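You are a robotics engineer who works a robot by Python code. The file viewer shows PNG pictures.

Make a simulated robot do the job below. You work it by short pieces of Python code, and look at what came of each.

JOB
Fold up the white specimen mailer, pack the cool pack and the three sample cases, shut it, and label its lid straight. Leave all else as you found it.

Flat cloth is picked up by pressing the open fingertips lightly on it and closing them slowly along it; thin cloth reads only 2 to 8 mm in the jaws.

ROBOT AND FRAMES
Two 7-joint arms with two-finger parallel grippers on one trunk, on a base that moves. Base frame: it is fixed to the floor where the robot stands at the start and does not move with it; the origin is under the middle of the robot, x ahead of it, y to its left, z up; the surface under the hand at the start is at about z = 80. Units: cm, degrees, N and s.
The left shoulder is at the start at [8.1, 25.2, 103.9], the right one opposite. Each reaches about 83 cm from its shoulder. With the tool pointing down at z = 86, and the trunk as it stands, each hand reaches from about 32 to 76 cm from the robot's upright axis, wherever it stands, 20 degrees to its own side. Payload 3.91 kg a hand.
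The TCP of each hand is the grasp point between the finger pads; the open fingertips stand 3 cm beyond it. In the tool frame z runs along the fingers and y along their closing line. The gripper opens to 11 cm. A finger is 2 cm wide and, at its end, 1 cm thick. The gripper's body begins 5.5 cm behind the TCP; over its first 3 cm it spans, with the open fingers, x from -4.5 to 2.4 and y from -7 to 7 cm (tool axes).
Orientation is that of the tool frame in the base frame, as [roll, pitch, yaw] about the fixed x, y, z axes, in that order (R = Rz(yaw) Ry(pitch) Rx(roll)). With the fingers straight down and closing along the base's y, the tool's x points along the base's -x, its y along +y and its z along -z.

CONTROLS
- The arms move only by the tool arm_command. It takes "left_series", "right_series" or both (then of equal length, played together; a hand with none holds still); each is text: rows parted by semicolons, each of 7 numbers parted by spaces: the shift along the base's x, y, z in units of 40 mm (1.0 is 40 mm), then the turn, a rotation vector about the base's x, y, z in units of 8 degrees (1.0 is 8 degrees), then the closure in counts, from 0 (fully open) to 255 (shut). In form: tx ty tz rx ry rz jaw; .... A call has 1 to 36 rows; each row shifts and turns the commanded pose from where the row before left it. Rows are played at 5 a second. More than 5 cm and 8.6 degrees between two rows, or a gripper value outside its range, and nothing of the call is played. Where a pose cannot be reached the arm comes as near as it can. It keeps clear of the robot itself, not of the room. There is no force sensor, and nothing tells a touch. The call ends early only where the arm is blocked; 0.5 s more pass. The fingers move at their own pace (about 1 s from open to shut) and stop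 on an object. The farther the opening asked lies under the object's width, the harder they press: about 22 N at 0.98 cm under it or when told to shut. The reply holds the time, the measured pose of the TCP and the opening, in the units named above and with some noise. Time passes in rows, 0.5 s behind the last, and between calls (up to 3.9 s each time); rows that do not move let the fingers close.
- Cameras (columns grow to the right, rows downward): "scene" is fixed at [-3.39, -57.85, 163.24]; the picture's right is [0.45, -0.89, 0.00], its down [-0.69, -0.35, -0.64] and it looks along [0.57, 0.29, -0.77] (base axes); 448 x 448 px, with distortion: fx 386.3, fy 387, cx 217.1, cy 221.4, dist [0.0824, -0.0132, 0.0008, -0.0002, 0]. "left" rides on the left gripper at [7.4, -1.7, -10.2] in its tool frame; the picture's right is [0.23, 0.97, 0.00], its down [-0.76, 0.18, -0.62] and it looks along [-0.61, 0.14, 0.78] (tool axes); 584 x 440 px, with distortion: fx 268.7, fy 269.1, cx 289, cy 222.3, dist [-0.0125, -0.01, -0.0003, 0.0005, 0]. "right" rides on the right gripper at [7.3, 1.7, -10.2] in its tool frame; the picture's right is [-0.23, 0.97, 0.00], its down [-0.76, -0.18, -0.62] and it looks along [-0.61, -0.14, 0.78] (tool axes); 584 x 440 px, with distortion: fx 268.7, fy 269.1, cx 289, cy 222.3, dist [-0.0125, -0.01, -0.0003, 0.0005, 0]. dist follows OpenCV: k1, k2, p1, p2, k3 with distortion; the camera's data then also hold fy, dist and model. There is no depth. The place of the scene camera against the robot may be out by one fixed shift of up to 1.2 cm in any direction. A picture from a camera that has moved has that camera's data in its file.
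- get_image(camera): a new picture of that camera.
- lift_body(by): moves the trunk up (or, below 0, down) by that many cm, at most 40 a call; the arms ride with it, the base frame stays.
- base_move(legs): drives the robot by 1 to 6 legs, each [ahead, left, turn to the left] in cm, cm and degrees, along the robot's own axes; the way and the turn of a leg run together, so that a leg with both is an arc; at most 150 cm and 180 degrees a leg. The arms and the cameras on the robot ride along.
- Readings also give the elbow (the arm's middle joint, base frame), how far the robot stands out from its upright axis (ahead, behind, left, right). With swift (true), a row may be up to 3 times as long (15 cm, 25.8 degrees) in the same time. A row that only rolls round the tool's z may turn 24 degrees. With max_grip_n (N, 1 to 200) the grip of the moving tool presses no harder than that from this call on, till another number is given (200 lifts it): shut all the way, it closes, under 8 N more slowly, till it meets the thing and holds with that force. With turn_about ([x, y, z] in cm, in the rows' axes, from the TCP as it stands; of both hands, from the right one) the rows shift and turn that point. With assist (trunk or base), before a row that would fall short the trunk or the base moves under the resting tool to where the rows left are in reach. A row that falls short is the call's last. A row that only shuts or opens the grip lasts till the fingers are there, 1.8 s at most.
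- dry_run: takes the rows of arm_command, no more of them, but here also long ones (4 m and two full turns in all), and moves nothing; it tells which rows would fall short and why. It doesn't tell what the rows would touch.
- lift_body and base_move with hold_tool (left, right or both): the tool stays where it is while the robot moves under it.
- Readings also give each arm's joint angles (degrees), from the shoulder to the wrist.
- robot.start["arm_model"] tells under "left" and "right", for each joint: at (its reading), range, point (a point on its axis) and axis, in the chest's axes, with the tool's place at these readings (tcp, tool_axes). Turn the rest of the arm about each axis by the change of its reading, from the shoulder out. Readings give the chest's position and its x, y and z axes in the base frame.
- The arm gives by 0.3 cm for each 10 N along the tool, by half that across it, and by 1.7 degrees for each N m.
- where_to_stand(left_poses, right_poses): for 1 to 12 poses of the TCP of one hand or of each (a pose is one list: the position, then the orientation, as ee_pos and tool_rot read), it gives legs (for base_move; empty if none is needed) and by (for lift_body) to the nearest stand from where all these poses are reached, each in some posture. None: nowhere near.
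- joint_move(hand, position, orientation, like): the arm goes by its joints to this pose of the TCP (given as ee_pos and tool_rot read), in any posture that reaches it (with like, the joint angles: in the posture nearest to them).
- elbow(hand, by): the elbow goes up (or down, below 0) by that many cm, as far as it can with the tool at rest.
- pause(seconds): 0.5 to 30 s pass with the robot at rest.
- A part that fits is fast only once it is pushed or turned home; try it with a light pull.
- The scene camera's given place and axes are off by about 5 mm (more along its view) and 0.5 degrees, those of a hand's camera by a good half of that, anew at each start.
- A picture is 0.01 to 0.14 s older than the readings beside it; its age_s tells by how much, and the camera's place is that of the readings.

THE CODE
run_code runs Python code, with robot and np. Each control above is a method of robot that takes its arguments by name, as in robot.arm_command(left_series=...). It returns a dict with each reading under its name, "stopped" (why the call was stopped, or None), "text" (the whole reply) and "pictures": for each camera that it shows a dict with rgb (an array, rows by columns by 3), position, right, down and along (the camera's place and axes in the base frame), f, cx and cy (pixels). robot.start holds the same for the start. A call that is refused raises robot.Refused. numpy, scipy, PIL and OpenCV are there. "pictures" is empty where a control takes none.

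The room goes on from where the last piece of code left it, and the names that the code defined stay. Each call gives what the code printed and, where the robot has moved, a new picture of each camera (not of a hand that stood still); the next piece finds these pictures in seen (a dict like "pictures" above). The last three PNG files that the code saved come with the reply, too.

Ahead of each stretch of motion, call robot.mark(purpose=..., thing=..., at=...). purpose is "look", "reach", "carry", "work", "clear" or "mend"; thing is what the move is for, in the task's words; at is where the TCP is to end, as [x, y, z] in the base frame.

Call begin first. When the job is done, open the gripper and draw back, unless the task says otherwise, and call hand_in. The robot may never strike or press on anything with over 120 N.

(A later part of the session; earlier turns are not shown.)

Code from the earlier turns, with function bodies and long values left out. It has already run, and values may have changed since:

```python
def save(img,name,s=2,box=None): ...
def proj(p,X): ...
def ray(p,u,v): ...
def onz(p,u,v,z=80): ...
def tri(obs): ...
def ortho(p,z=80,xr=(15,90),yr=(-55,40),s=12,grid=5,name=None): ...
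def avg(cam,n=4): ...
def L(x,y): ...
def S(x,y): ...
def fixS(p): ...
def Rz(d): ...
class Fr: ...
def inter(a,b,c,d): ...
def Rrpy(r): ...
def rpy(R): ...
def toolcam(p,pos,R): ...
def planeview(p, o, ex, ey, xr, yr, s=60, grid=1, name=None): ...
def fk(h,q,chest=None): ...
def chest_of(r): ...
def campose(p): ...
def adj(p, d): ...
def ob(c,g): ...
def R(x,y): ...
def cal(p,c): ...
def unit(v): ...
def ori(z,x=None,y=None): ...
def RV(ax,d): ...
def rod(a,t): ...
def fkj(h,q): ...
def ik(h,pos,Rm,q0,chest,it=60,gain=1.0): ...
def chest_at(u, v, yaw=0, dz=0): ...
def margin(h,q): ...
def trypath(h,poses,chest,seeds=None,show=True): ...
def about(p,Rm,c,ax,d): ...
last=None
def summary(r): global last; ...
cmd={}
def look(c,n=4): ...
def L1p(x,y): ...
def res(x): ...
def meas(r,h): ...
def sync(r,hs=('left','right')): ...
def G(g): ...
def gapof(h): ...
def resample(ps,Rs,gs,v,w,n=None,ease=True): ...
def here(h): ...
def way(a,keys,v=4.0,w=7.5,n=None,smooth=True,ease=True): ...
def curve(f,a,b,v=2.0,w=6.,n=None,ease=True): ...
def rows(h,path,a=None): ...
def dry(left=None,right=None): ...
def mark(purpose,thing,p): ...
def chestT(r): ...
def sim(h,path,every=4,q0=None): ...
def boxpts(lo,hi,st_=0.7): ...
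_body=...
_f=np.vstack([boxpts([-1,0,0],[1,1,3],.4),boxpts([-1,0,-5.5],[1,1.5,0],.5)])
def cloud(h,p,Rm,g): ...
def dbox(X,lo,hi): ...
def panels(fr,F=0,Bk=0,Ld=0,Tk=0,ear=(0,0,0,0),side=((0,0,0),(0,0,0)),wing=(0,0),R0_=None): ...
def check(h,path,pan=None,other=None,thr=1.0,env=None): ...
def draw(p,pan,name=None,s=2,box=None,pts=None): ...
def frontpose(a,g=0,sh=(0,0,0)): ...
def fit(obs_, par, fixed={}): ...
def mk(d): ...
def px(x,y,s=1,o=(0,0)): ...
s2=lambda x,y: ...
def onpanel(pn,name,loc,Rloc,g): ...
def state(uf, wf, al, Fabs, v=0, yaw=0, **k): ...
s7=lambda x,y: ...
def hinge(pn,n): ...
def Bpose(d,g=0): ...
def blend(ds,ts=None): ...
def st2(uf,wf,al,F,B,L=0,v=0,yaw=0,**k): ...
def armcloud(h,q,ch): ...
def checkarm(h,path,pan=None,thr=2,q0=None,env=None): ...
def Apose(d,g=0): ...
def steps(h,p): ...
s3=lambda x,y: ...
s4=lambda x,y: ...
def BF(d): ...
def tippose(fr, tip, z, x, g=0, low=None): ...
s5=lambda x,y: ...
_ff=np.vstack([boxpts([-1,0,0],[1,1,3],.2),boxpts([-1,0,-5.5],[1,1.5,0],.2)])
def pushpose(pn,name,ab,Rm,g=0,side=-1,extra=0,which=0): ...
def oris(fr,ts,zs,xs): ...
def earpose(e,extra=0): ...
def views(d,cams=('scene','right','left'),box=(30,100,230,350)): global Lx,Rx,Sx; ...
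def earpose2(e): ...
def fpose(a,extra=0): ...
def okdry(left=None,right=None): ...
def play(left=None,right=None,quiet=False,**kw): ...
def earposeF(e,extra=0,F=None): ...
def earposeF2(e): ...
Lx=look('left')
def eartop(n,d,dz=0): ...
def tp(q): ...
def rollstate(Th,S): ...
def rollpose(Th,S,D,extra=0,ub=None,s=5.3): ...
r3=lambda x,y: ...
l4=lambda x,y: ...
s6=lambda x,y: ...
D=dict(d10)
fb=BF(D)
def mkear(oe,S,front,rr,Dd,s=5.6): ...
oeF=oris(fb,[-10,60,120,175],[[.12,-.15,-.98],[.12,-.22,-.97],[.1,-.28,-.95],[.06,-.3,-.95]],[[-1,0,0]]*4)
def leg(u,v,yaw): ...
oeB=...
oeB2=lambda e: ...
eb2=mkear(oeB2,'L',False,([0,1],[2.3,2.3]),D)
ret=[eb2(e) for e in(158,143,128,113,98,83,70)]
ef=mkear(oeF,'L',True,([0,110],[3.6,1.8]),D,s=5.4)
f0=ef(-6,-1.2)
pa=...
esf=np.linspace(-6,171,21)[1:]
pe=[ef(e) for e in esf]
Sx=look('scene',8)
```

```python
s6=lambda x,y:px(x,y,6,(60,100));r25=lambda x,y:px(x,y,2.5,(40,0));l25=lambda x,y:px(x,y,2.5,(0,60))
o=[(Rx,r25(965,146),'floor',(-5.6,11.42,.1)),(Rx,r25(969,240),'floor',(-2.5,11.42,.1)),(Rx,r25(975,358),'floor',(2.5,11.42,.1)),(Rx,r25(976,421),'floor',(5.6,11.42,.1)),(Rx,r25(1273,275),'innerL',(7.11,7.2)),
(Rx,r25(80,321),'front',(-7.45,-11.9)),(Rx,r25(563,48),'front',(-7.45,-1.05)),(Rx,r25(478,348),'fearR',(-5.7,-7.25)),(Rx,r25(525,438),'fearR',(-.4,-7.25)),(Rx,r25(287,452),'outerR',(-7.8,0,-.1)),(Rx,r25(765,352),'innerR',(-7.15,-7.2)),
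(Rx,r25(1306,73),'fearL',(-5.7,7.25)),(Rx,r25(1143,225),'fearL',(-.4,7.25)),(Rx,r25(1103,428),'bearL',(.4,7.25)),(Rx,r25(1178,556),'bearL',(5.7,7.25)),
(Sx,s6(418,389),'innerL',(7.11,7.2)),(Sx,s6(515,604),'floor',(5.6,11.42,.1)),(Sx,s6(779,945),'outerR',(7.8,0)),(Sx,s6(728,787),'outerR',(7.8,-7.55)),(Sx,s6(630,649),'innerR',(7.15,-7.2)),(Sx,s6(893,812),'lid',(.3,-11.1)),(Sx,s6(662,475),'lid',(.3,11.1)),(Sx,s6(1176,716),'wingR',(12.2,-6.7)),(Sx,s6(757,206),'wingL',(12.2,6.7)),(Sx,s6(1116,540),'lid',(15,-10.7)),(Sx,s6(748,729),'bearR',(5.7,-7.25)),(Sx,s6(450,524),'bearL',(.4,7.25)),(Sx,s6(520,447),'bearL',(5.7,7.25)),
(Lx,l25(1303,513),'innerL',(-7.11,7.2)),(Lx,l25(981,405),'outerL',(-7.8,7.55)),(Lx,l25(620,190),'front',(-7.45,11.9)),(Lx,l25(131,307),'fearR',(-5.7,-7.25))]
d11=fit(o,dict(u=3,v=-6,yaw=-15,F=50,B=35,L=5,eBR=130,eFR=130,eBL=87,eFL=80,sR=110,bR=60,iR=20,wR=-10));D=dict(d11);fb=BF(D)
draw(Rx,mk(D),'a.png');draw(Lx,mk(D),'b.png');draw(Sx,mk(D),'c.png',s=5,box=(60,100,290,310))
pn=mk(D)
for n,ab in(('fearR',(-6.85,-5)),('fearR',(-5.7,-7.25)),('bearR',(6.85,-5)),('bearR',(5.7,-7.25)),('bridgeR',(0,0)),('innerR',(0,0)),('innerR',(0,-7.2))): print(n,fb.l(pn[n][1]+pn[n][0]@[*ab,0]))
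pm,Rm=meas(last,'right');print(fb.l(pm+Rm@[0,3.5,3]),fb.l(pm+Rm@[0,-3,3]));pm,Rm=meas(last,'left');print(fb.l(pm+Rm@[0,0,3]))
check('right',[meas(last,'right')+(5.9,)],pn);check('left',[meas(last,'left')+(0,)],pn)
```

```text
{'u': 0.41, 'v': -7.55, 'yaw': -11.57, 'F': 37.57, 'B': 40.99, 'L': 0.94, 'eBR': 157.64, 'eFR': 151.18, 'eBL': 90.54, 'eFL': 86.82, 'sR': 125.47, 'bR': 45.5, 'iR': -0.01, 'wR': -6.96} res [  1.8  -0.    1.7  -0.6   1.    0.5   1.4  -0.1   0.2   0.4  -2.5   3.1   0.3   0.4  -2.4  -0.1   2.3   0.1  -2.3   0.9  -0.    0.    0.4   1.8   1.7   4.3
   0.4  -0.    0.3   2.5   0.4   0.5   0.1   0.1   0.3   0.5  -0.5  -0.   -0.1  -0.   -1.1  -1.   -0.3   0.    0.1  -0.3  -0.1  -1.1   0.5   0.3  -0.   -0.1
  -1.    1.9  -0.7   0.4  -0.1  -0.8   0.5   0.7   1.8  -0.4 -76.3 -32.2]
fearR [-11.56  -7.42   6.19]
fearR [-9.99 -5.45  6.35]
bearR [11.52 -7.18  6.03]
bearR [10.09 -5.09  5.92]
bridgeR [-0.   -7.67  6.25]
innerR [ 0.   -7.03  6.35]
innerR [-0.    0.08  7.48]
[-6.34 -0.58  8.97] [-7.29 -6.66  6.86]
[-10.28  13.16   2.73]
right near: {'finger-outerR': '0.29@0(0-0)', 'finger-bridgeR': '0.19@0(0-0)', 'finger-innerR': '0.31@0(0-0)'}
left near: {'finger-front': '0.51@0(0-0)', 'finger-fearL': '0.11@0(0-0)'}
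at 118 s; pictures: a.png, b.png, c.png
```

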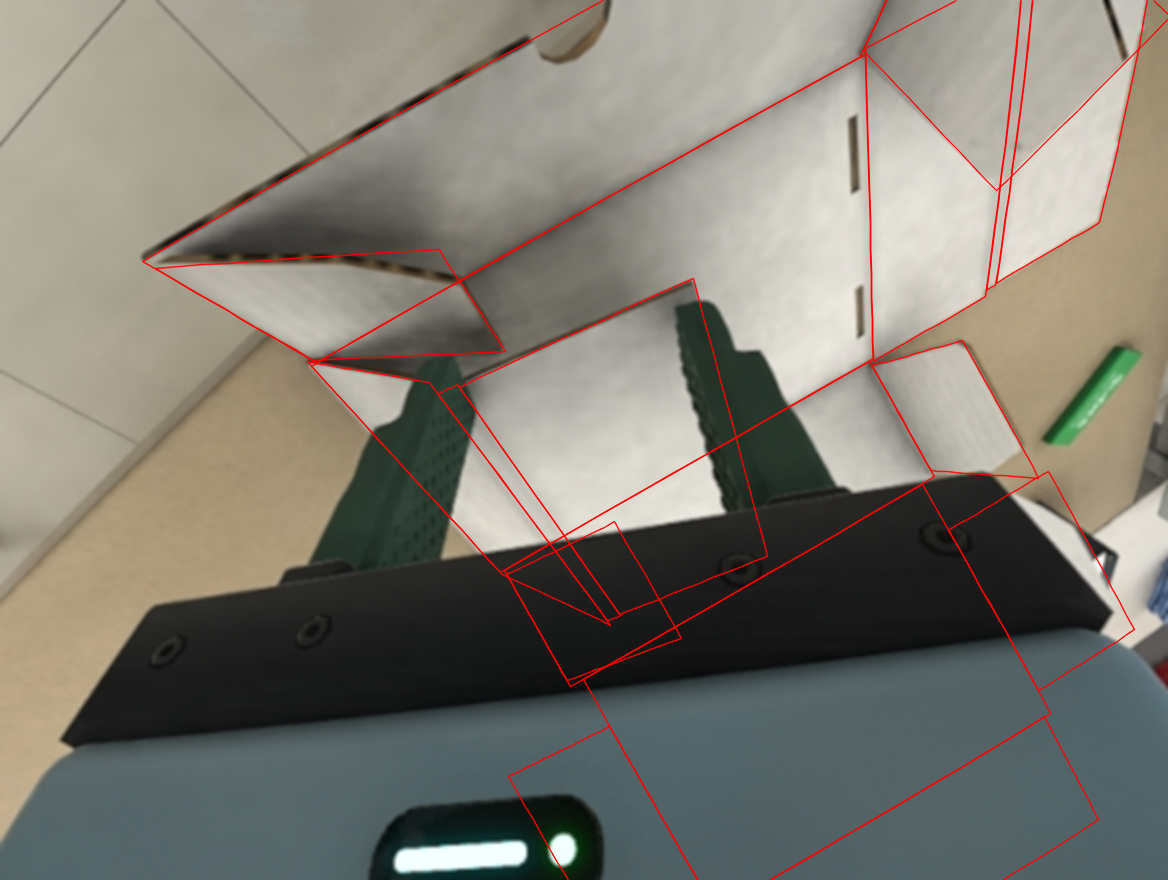

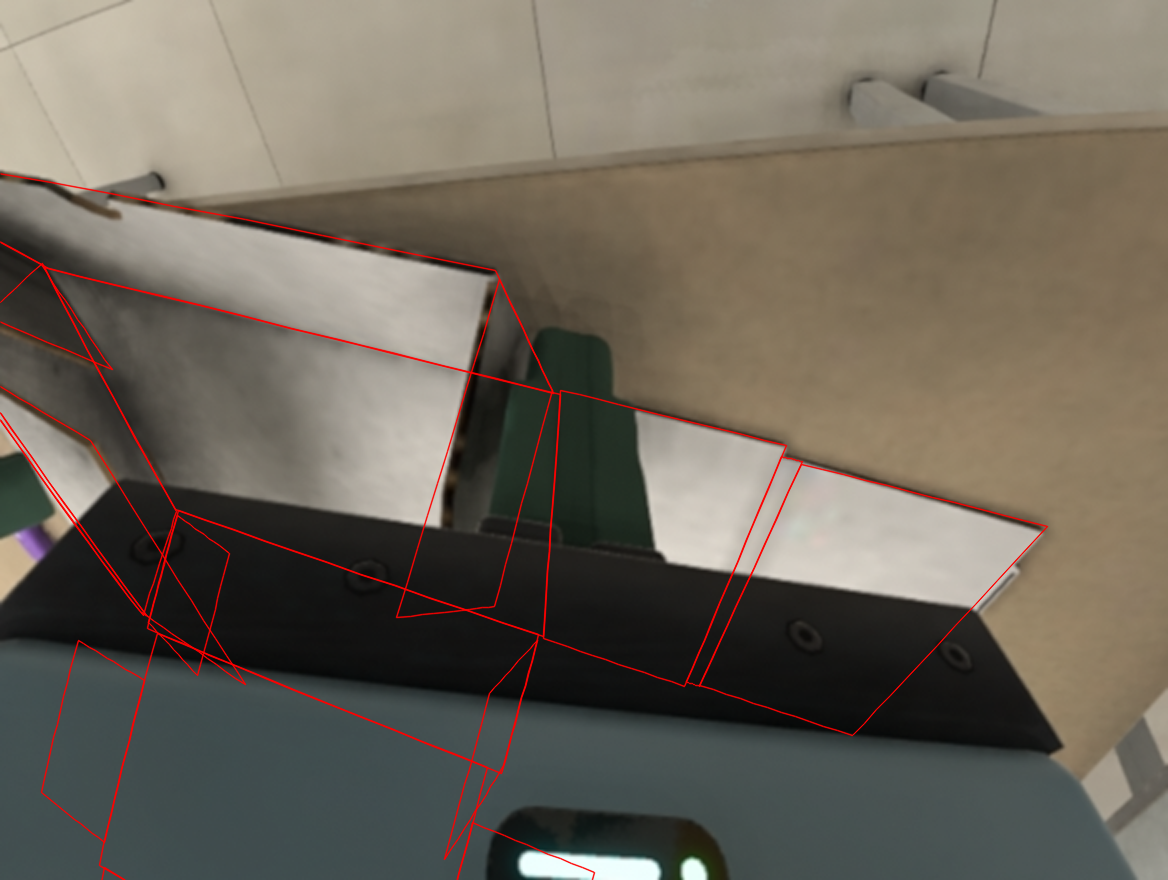

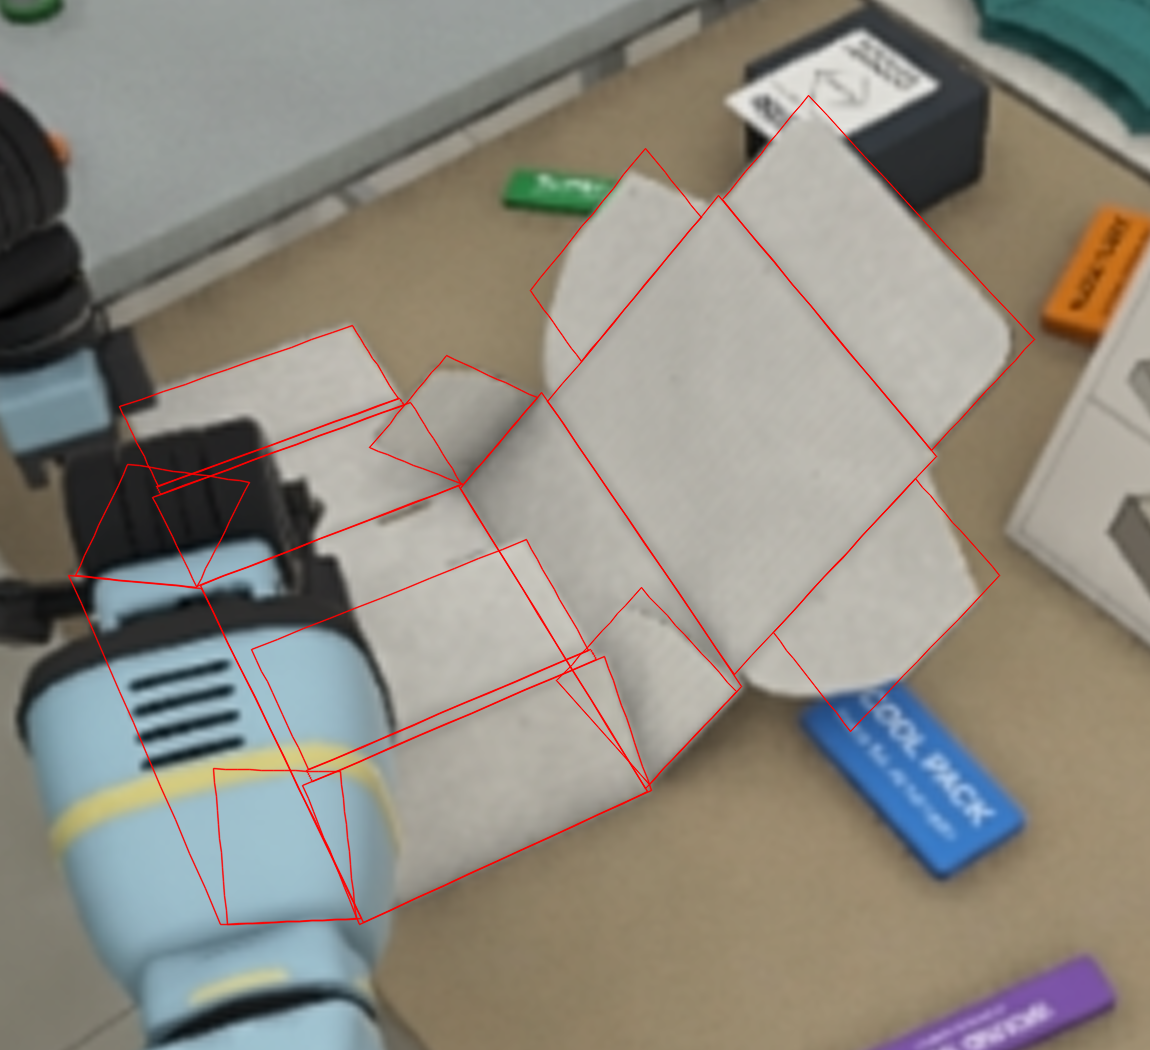

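```python
sync(last,['right'])
a0=here('right');tip0=fb.l(a0[0]+a0[1]@[0,3.45,3]);print(tip0)
def bpose(q,lean,g=5.9):
    Rm=fb.R@ori([.1,np.sin(np.radians(lean)),-np.cos(np.radians(lean))],x=[-1,0,0]);return fb.w(q)-Rm@[0,g/2+.5,3],Rm,g
keys=[bpose([-6.2,-2.6,11.2],22),bpose([-6,-5.6,13],26),bpose([-5.8,-9.6,14],30),bpose([-5.6,-14,14.3],33),bpose([-5.4,-18.5,14],33),bpose([-5,-21,15.5],28,4)]
pr=way(a0,keys,v=2.2,w=5)
sim('right',pr,0);check('right',pr[-2:],mk(dict(D,sR=60,bR=10,iR=10)),thr=2)
mark('mend','right side wall',pr[-1][0]);r=play(right=pr)
views(dict(D,sR=60,bR=10,iR=10,F=52,B=52,eFR=95,eBR=95),box=(60,100,290,310))
```

```text
[-6.34 -0.63  8.96]
right min margin 34 max err 0.00
right near: {}
left T-pos [-7.12  8.16  5.32] z[-0.05 -0.3  -0.95] x[-0.94  0.33 -0.06] gap 0.00 q[  81.   62.  -40.  127.  -92.   93. -125.] | err [ 0.11 -0.05  0.07] 0.2deg
right T-pos [ -9.56 -30.47  16.66] z[ 0.19  0.44 -0.88] x[-0.97  0.24 -0.08] gap 4.04 q[122.  41. -71. 101. 105. -81.  56.] | err [ 0.16  0.13 -0.3 ] 0.6deg
t 120.9 stopped None robot [-56.14  -2.5 ] -19.03 chest z 104.73
TEXT ["right joints allow a turn about the tool's z of: [120.0, -230.0]"]
at 121 s; pictures: scene, right, a.png, b.png, c.png
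```

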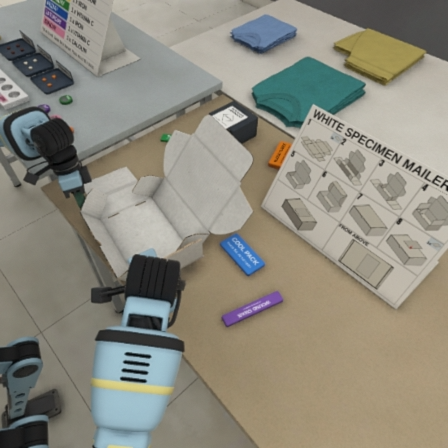

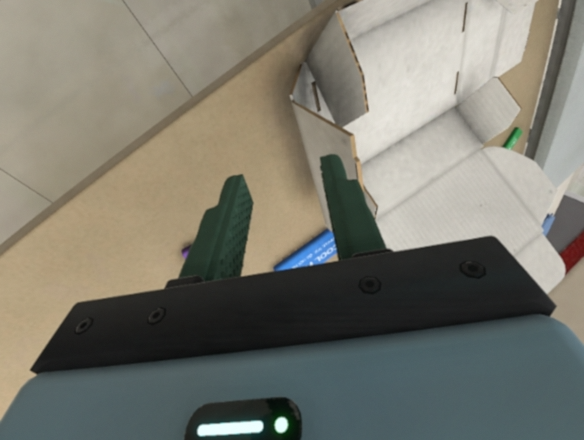

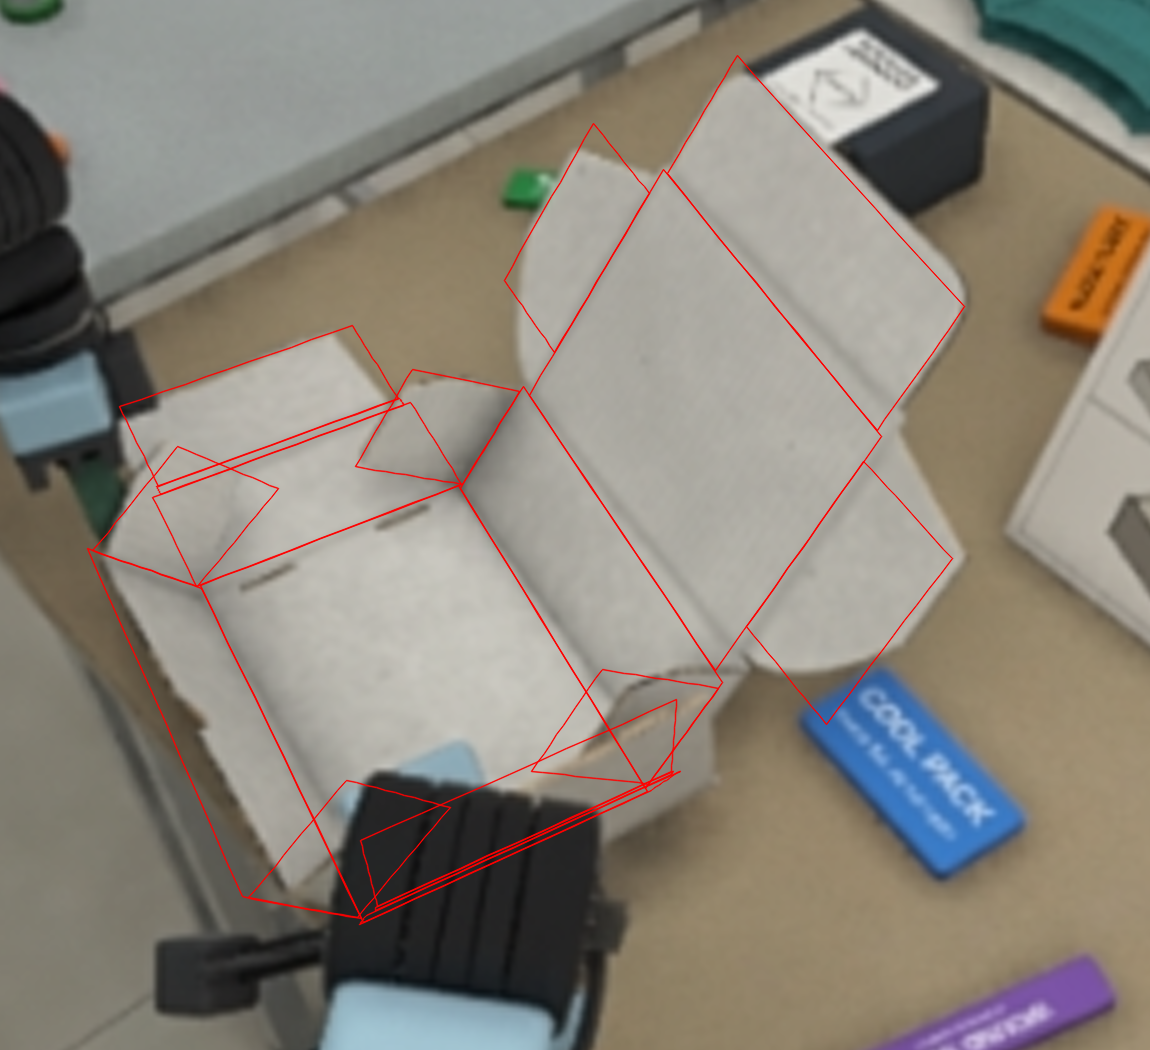

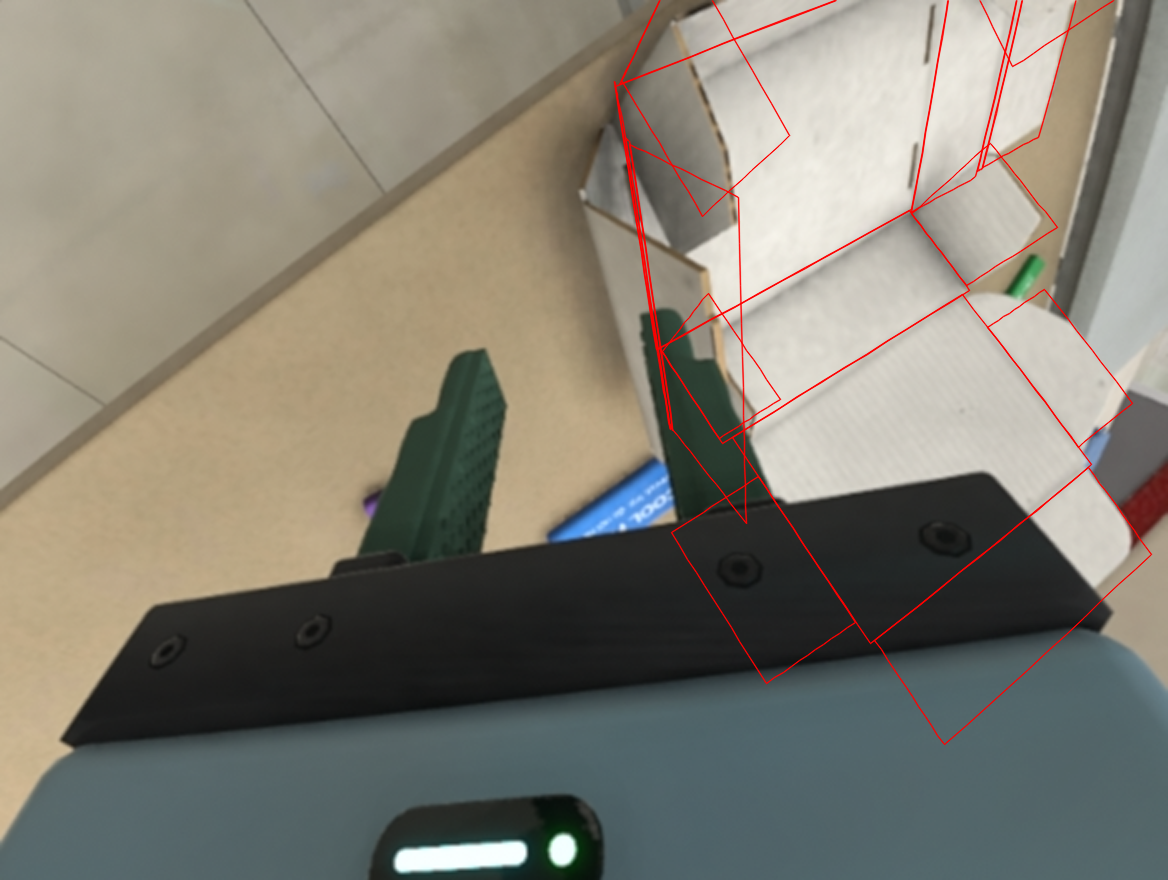

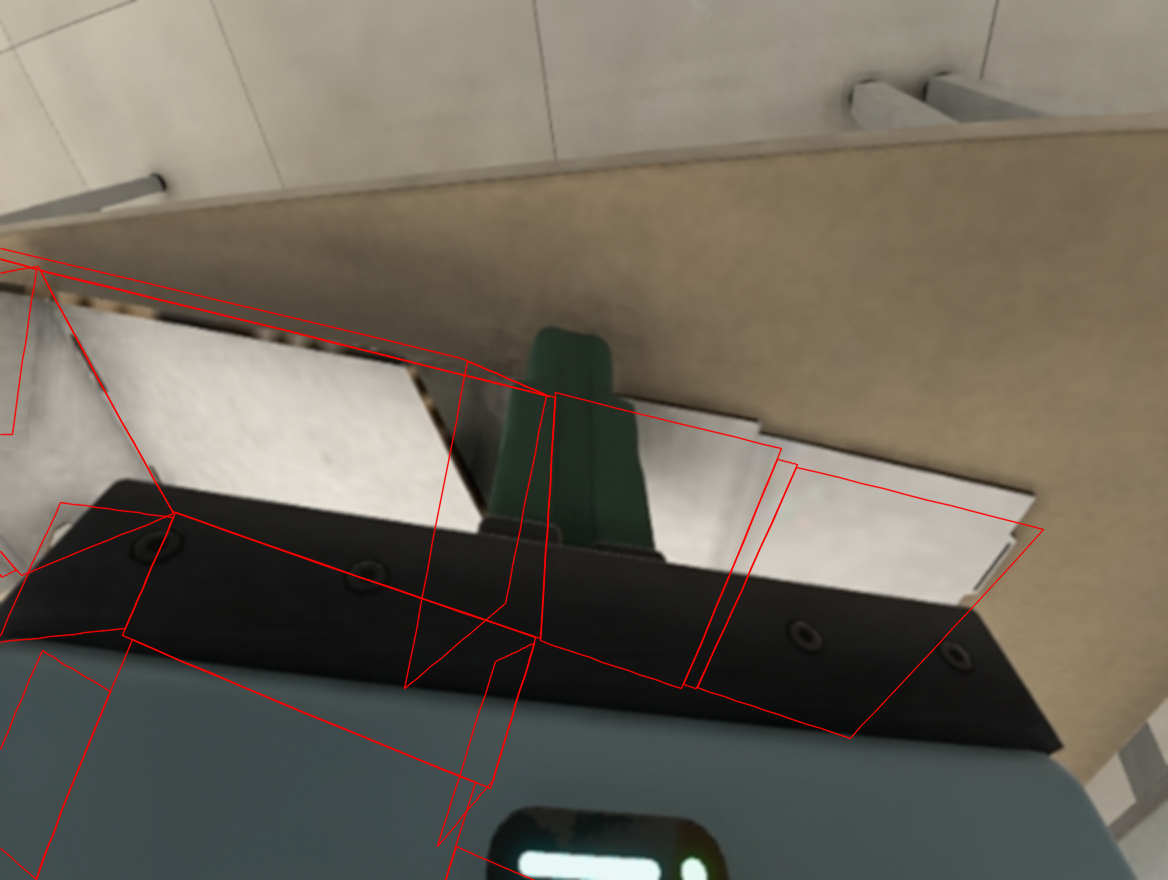

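```python
s5=lambda x,y:px(x,y,5,(60,100))
o=[(Sx,s5(241,589),'floor',(-5.6,11.42,.1)),(Sx,s5(297,566),'floor',(-2.5,11.42,.1)),(Sx,s5(375,529),'floor',(2.5,11.42,.1)),(Sx,s5(429,507),'floor',(5.6,11.42,.1)),(Sx,s5(335,335),'innerL',(7.11,7.2)),(Sx,s5(967,556),'wingR',(12.2,-6.7)),(Sx,s5(577,148),'wingL',(12.2,6.7)),(Sx,s5(750,660),'lid',(.3,-11.1)),(Sx,s5(904,412),'lid',(15,-10.7)),(Sx,s5(622,690),'bearR',(5.7,-7.25)),(Sx,s5(207,728),'front',(-6.4,0)),(Sx,s5(288,890),'front',(-7.45,-11.9)),(Sx,s5(718,780),'outerR',(7.8,-7.55)),(Sx,s5(357,465),'bearL',(.4,7.25)),(Sx,s5(415,383),'bearL',(5.7,7.25)),
(Rx,s2(933,6),'floor',(-5.6,11.42,.1)),(Rx,s2(927,64),'floor',(-2.5,11.42,.1)),(Rx,s2(915,143),'floor',(2.5,11.42,.1)),(Rx,s2(911,187),'floor',(5.6,11.42,.1)),(Rx,s2(675,20),'front',(-7.45,-11.9)),(Rx,s2(737,222),'fearR',(-5.7,-7.25)),(Rx,s2(682,253),'fearR',(-.4,-7.25)),(Rx,s2(581,192),'outerR',(-7.8,-7.55)),(Rx,s2(603,128),'outerR',(-7.8,0)),(Rx,s2(708,268),'innerR',(-7.15,-7.2)),(Rx,s2(1043,215),'bearL',(5.7,7.25)),
(Lx,s2(1036,493),'innerL',(-7.11,7.2)),(Lx,s2(760,420),'outerL',(-7.8,7.55)),(Lx,s2(412,364),'front',(-7.45,11.9)),(Lx,s2(73,337),'floor',(-5.6,-11.42,.1)),(Lx,s2(103,388),'floor',(-2.5,-11.42,.1))]
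D=fit(o,dict(u=1,v=-7.5,yaw=-9,F=55,B=52,L=0,eBR=95,eFR=95,eBL=90,sR=55,bR=15,iR=10,wR=-7),dict(eFL=60));fb=BF(D)
draw(Rx,mk(D),'a.png');draw(Lx,mk(D),'b.png');draw(Sx,mk(D),'c.png',s=5,box=(60,100,290,310))
pm,Rm=meas(last,'left');print(fb.l(pm+Rm@[0,0,3]))
```

```text
{'eFL': 60.0, 'u': 0.96, 'v': -8.06, 'yaw': -7.69, 'F': 56.0, 'B': 48.85, 'L': 1.22, 'eBR': 88.08, 'eFR': 89.53, 'eBL': 90.61, 'sR': 50.66, 'bR': 37.01, 'iR': 0.0, 'wR': -5.44} res [ 0.1 -0.2 -0.5 -0.3  0.5 -0.3 -0.3 -0.4 -0.8 -0.5  0.  -0.8  0.2 -1.1 -1.1 -1.9  0.2 -0.3  1.8 -0.9 -0.6 -1.5  0.6  1.2  0.7 -0.7  0.2 -0.3 -2.   0.6  0.7
 -2.5  0.4 -2.6  1.2 -1.4  0.3 -1.5 -2.6 -0.4  0.4 -0.1  0.   2.1  0.  -1.4  0.6 -3.  -0.4 -0.7 -0.1 -0.  -3.3  0.9 -1.7  1.8 -2.6  0.3 -0.   1.3  1.3  3.3]
[-10.19  14.08   2.46]
at 121 s; pictures: a.png, b.png, c.png
```

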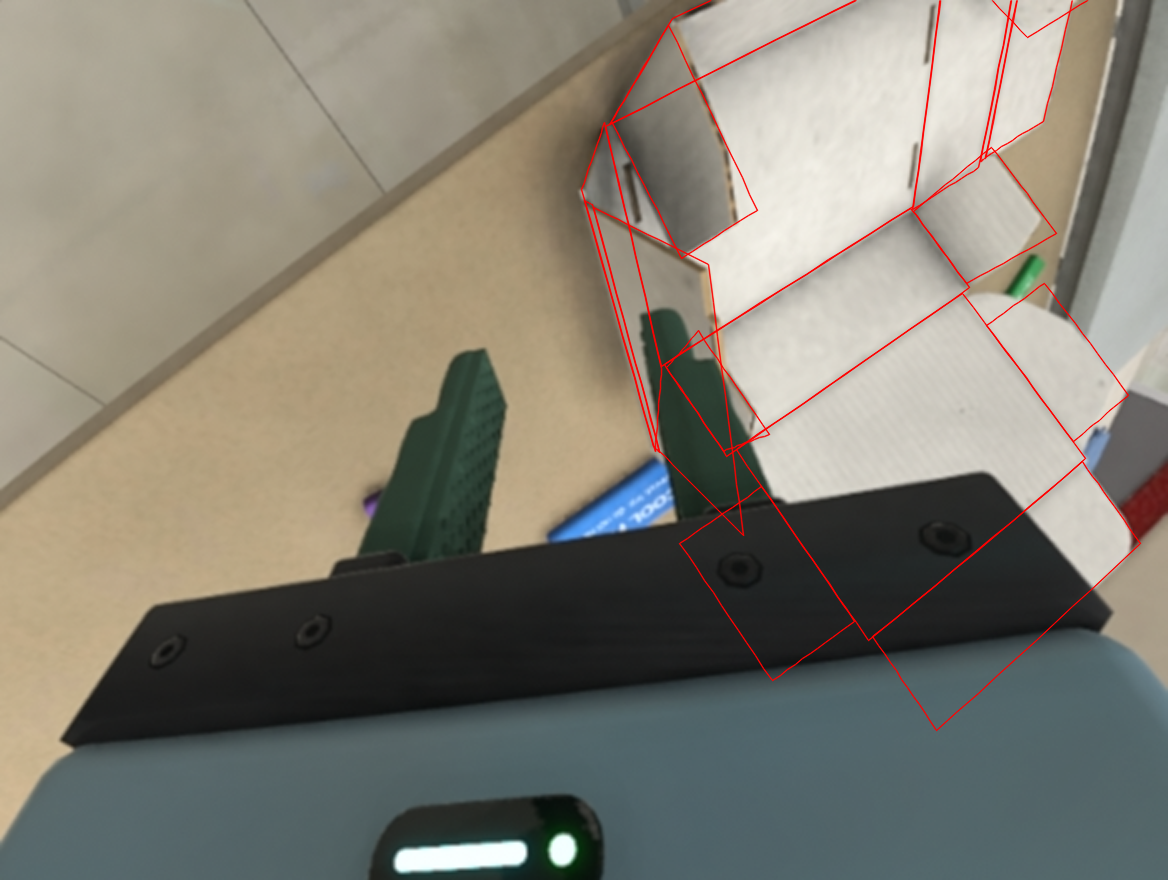

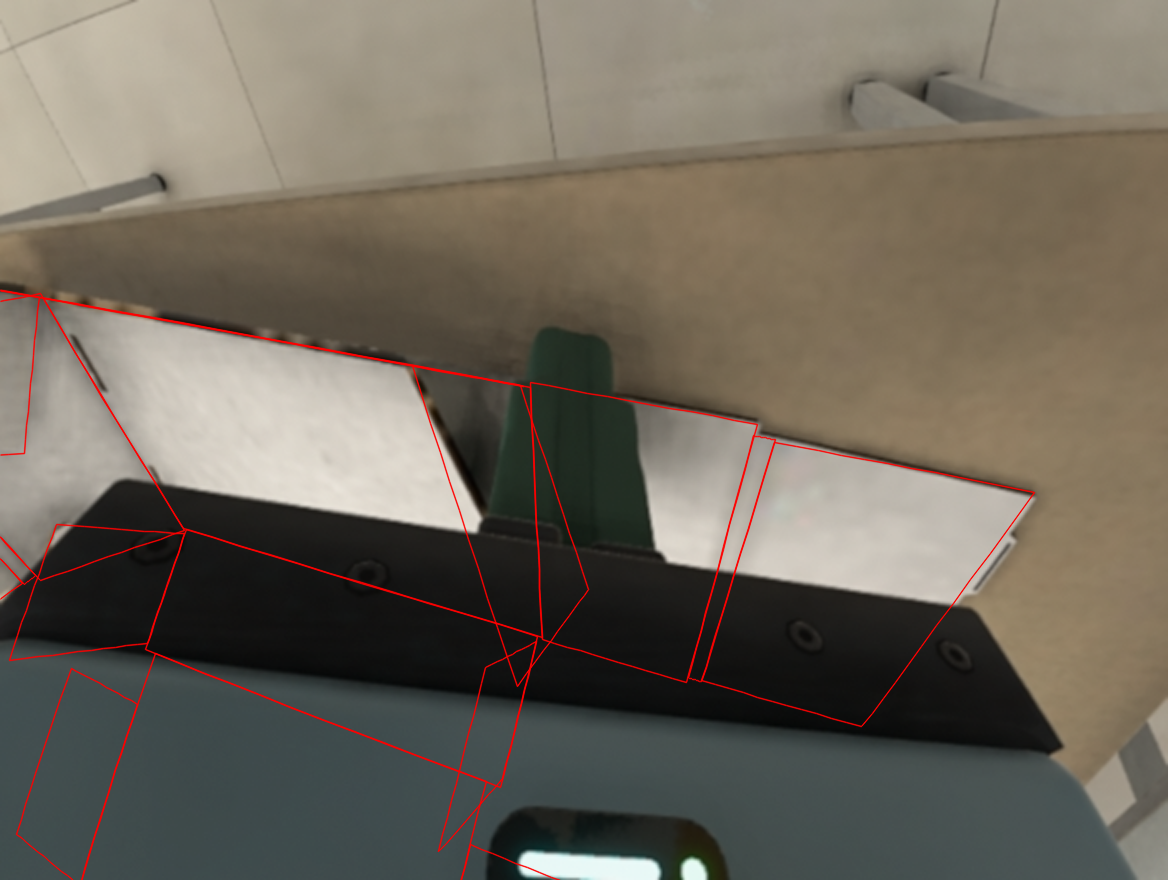

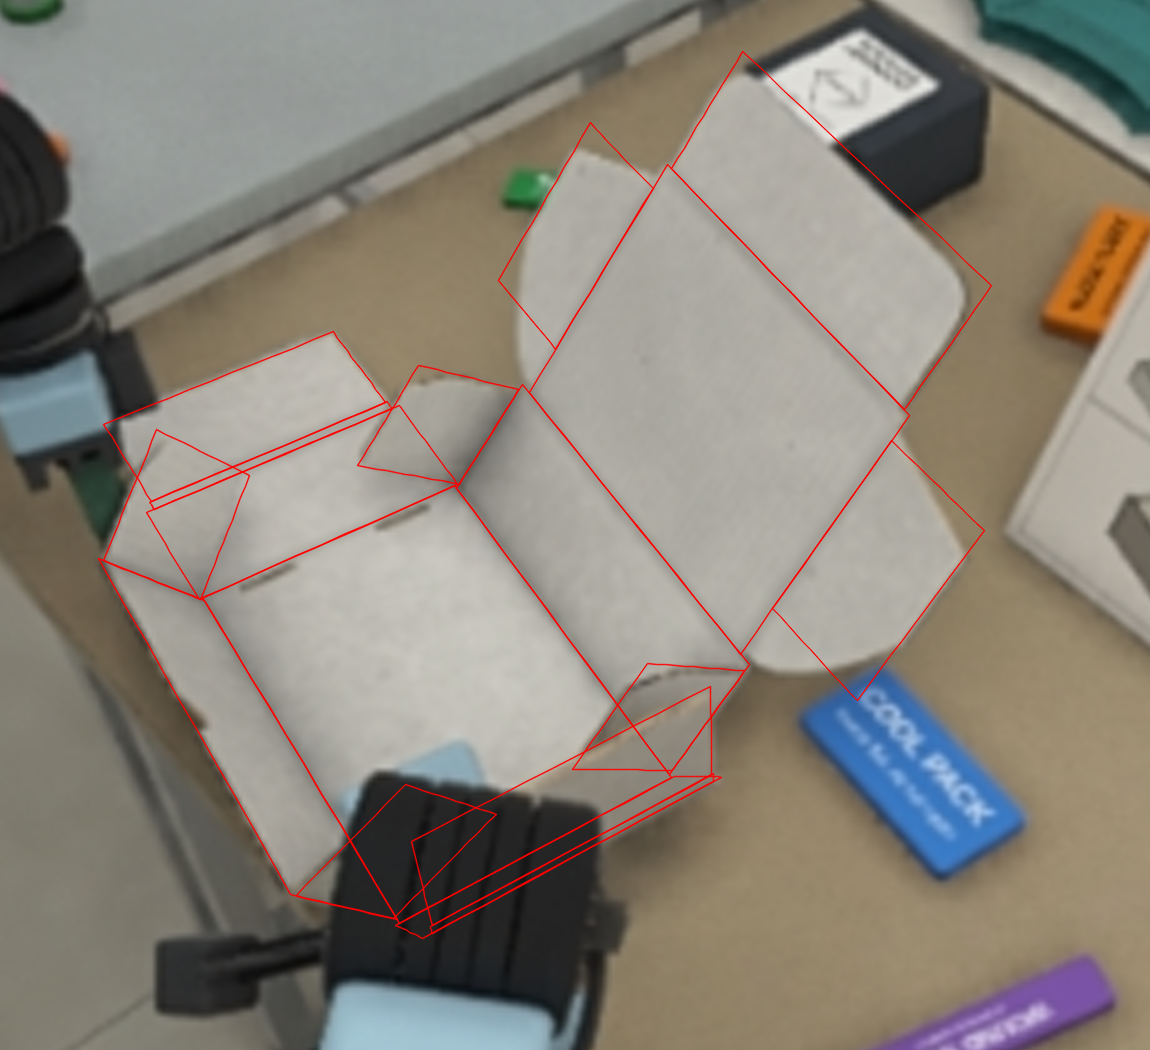

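```python
import inspect
views(D)
```

```text
at 121 s; pictures: a.png, b.png, c.png
```

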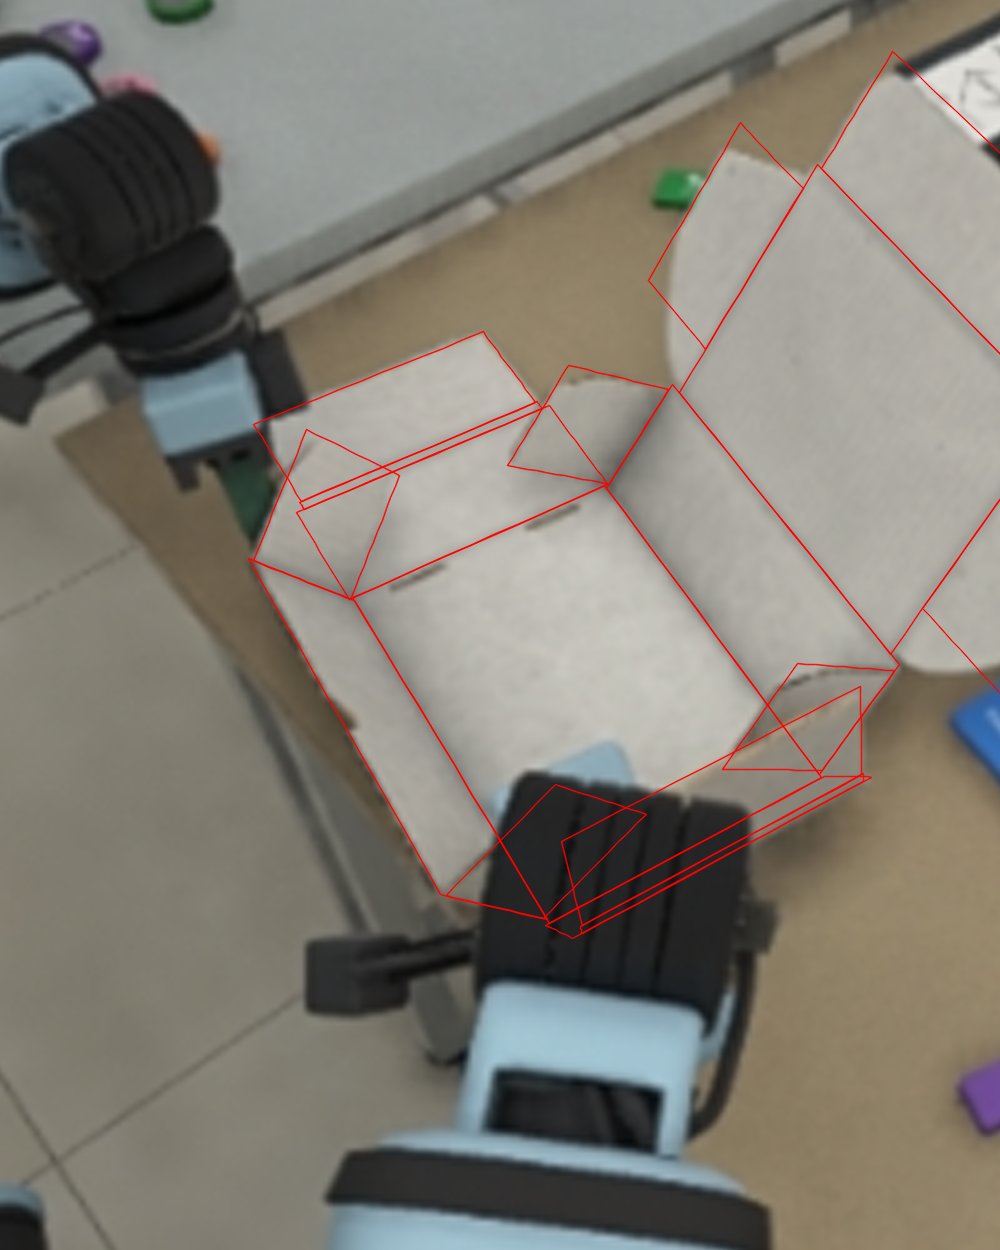

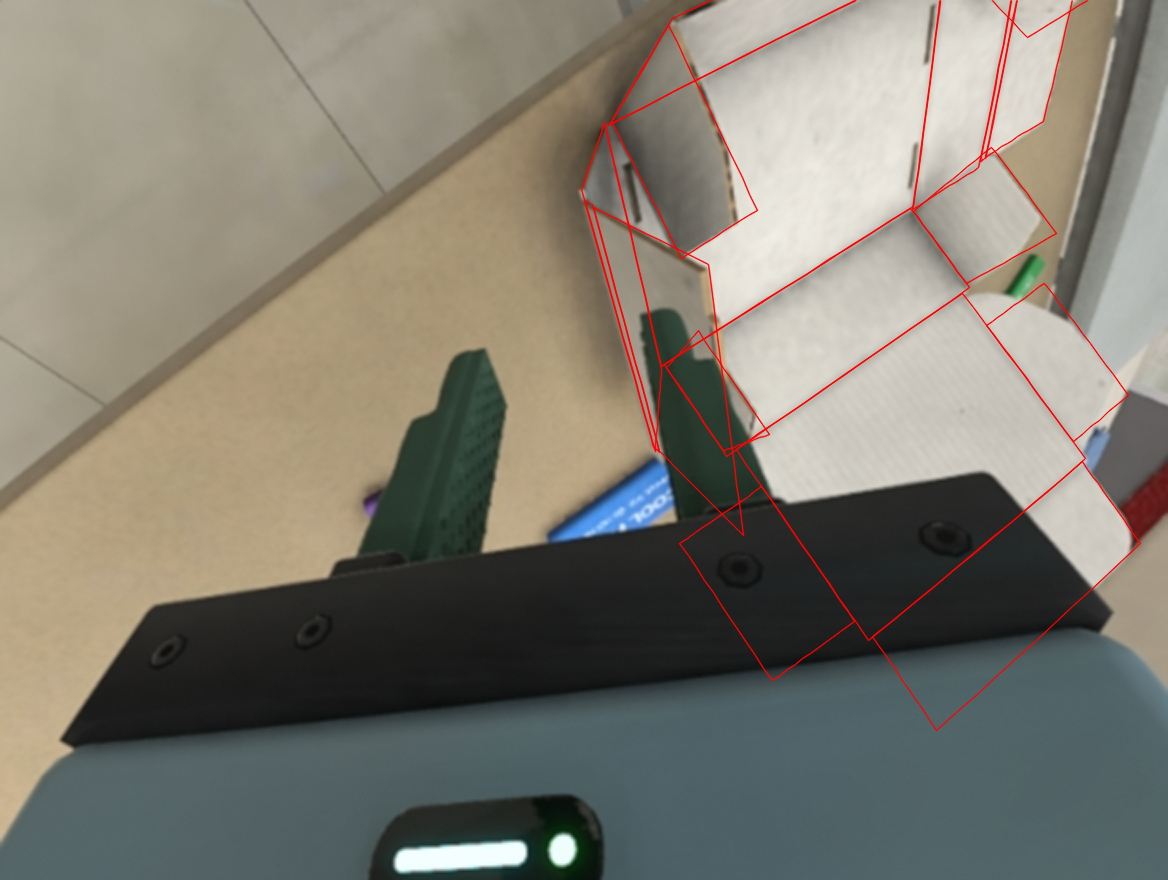

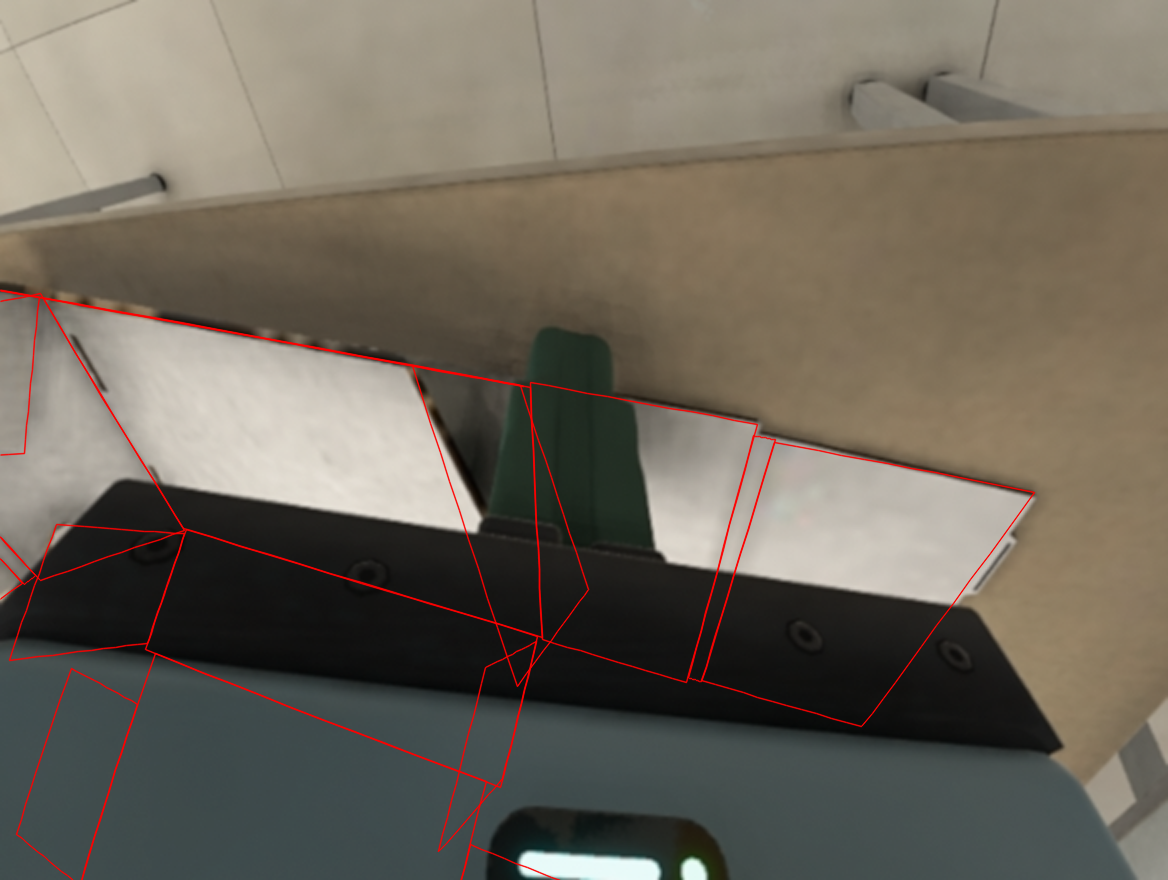

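```python
print(_ff.min(0),_ff.max(0),_f.min(0),_f.max(0),_body.min(0),_body.max(0))
print(here('left'),here('right'))
summary(last)
```

```text
s=Slerp(ts,Rot.from_matrix([fr.R@ori(z,x=x) for z,x in zip(zs,xs)]));return lambda t:s(np.clip(t,ts[0],ts[-1])).as_matrix()

[-1.   0.  -5.5] [1.  1.5 3. ] [-1.   0.  -5.5] [1.  1.5 3. ] [ -4.5  -7.  -15. ] [ 4.   7.  -5.5]
(array([-7.23,  8.21,  5.25]), array([[-0.94,  0.33, -0.05],
       [ 0.33,  0.89, -0.3 ],
       [-0.06, -0.3 , -0.95]]), 0.0) (array([ -9.72, -30.59,  16.96]), array([[-0.97,  0.18,  0.19],
       [ 0.25,  0.86,  0.44],
       [-0.09,  0.47, -0.88]]), 4.0)
left T-pos [-7.12  8.16  5.32] z[-0.05 -0.3  -0.95] x[-0.94  0.33 -0.06] gap 0.00 q[  81.   62.  -40.  127.  -92.   93. -125.] | err [ 0.11 -0.05  0.07] 0.2deg
right T-pos [ -9.56 -30.47  16.66] z[ 0.19  0.44 -0.88] x[-0.97  0.24 -0.08] gap 4.04 q[122.  41. -71. 101. 105. -81.  56.] | err [ 0.16  0.13 -0.3 ] 0.6deg
t 120.9 stopped None robot [-56.14  -2.5 ] -19.03 chest z 104.73
at 121 s; pictures: none, as the robot has not moved
```

```python
for e in (0,30,60,90,120,150,171): print(e,oeF(e)[:,2],oeF(e)[:,0])
```

```text
0 [ 0.06 -0.19 -0.98] [-0.94  0.33 -0.12]
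30 [ 0.05 -0.22 -0.97] [-0.94  0.33 -0.12]
60 [ 0.04 -0.25 -0.97] [-0.94  0.32 -0.12]
90 [ 0.02 -0.27 -0.96] [-0.94  0.32 -0.11]
120 [-0.   -0.3  -0.95] [-0.94  0.32 -0.1 ]
150 [-0.03 -0.3  -0.95] [-0.94  0.33 -0.08]
171 [-0.05 -0.3  -0.95] [-0.94  0.33 -0.06]
at 121 s; pictures: none, as the robot has not moved
```

```python
fb=BF(D)
D['eFL']=54
oeF=oris(fb,[50,120,171],[[.1,-.22,-.97],[.09,-.3,-.95],[.05,-.3,-.95]],[[-1,0,0]]*3)
fe=mkear(oeF,'L',True,([0,110],[3.6,1.8]),D,s=5.4)
hR=tippose(fb,[1.5,-4.5,0],[.12,.28,-.95],[-1,0,0],low=-.45)
print(hR[0],fb.l(hR[0]))
def up(k,dz,g=None,du=0,dv=0): return (k[0]+fb.R@[du,dv,dz],k[1],k[2] if g is None else g)
r0=here('right')
pR=way(r0,[(fb.w([-3.5,-18.5,19.0]),r0[1],1.5),(fb.w([-0.5,-10.5,16.5]),hR[1],0),(fb.w([0.8,-6.3,9]),hR[1],0),up(hR,1.6)],v=4)
pR+=way(pR[-1],[hR],v=1.0)
pn=mk(D)
check('right',pR,pn,other=[here('left')],thr=1.5);sim('right',pR);checkarm('right',pR,pn)
pL0=way(here('left'),[fe(50,extra=-.3)],v=2)
pL1=curve(fe,50,171,v=1.3,w=5)
print(len(pL0),len(pL1))
es=np.linspace(50,171,len(pL1))
for e in (50,70,90,110,130,150,171): print(e,fb.l(fe(e)[0]+3*fe(e)[1][:,2]))
pk=[fe(e) for e in es]
check('left',pk,lambda i:mk(dict(D,eFL=es[i])),other=[hR],thr=1.5);sim('left',pL0+pL1)
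check('left',pL0,pn,other=[hR],thr=1.5)
```

```text
[  1.37 -13.5    2.8 ] [ 1.14 -5.34  2.8 ]
right near: {'finger-table': '-0.45@11(8-11)', 'finger-floor': '-0.10@11(8-11)', 'body-bearR': '0.28@9(8-11)', 'body-fearR': '0.90@11(10-11)'}
   0 [124.  38. -72.  99. 104. -82.  57.] e0.0 elbow [-36. -55.  25.]
   4 [130.  11. -80.  77.  97. -85.  57.] e0.0 elbow [-26. -43.  28.]
   8 [120.   4. -86.  71.  89. -75.  56.] e0.0 elbow [-24. -39.  22.]
   11 [118.   4. -87.  71.  88. -73.  56.] e0.0 elbow [-24. -39.  21.]
right min margin 27 max err 0.00
right arm near: {'innerR': '0.3@11'}
4 11
50 [-6.99 17.09  3.87]
70 [-5.19 15.05  4.69]
90 [-4.31 12.89  4.88]
110 [-4.04 11.14  4.67]
130 [-4.48  9.33  4.37]
150 [-5.52  7.72  3.68]
171 [-7.12  6.62  2.6 ]
left near: {'finger-fearL': '-0.00@10(0-10)', 'finger-front': '0.67@10(10-10)'}
   0 [  82.   63.  -41.  127.  -92.   93. -123.] e0.0 elbow [-17.  41.  14.]
   4 [  89.   65.  -45.  124.  -95.   94. -115.] e0.0 elbow [-17.  41.  16.]
   8 [  96.   57.  -52.  118.  -95.   93. -113.] e0.0 elbow [-14.  38.  16.]
   12 [  99.   53.  -58.  119.  -96.   90. -107.] e0.0 elbow [-12.  35.  16.]
   14 [  99.   52.  -60.  121.  -96.   88. -104.] e0.0 elbow [-12.  35.  16.]
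left min margin 17 max err 0.00
left near: {'finger-fearL': '0.32@0(0-3)'}
at 121 s; pictures: none, as the robot has not moved
```

```python
hR=tippose(fb,[0.8,-3.8,0],[.10,.2,-.97],[-1,0,0],low=-.45)
pR=way(r0,[(fb.w([-3.8,-18.5,19.0]),r0[1],1.5),(fb.w([-1,-10,16.8]),hR[1],0),(fb.w([0.0,-5.3,9]),hR[1],0),up(hR,1.6)],v=4)
pR+=way(pR[-1],[hR],v=1.0)
check('right',pR,pn,other=[here('left')],thr=2);sim('right',pR,every=0);checkarm('right',pR,pn)
check('left',pk,lambda i:mk(dict(D,eFL=es[i])),other=[hR],thr=3)
# ear press poses
def dW(F,B,**k): return dict(D,F=F,B=B,eFL=89,**k)
for F,B in ((56,49),(65,62),(75,75),(85,85),(90,90),(92,92)):
    d=dW(F,B);print(F,B,eartop('fearL',d),eartop('bearL',d))
```

```text
right near: {'finger-innerR': '1.70@2(2-2)', 'finger-table': '-0.45@11(8-11)', 'finger-floor': '-0.10@10(8-11)', 'body-fearR': '0.69@11(8-11)', 'body-bearR': '0.32@10(8-11)'}
right min margin 24 max err 0.00
right arm near: {'innerR': '0.9@11'}
left near: {'finger-fearL': '-0.00@10(0-10)', 'finger-front': '0.67@10(8-10)', 'body-other': '0.96@10(8-10)', 'finger-table': '2.25@10(9-10)', 'finger-floor': '2.07@10(9-10)'}
56 49 [-7.29 11.89  8.57] [ 8.32 11.75  8.55]
65 62 [-5.96 11.89  8.42] [ 6.4  11.75  8.5 ]
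75 75 [-4.54 11.89  8.01] [ 4.54 11.75  8.01]
85 85 [-3.22 11.89  7.36] [ 3.22 11.75  7.36]
90 90 [-2.6  11.89  6.95] [ 2.6  11.75  6.95]
92 92 [-2.36 11.89  6.77] [ 2.36 11.75  6.77]
at 121 s; pictures: none, as the robot has not moved
```

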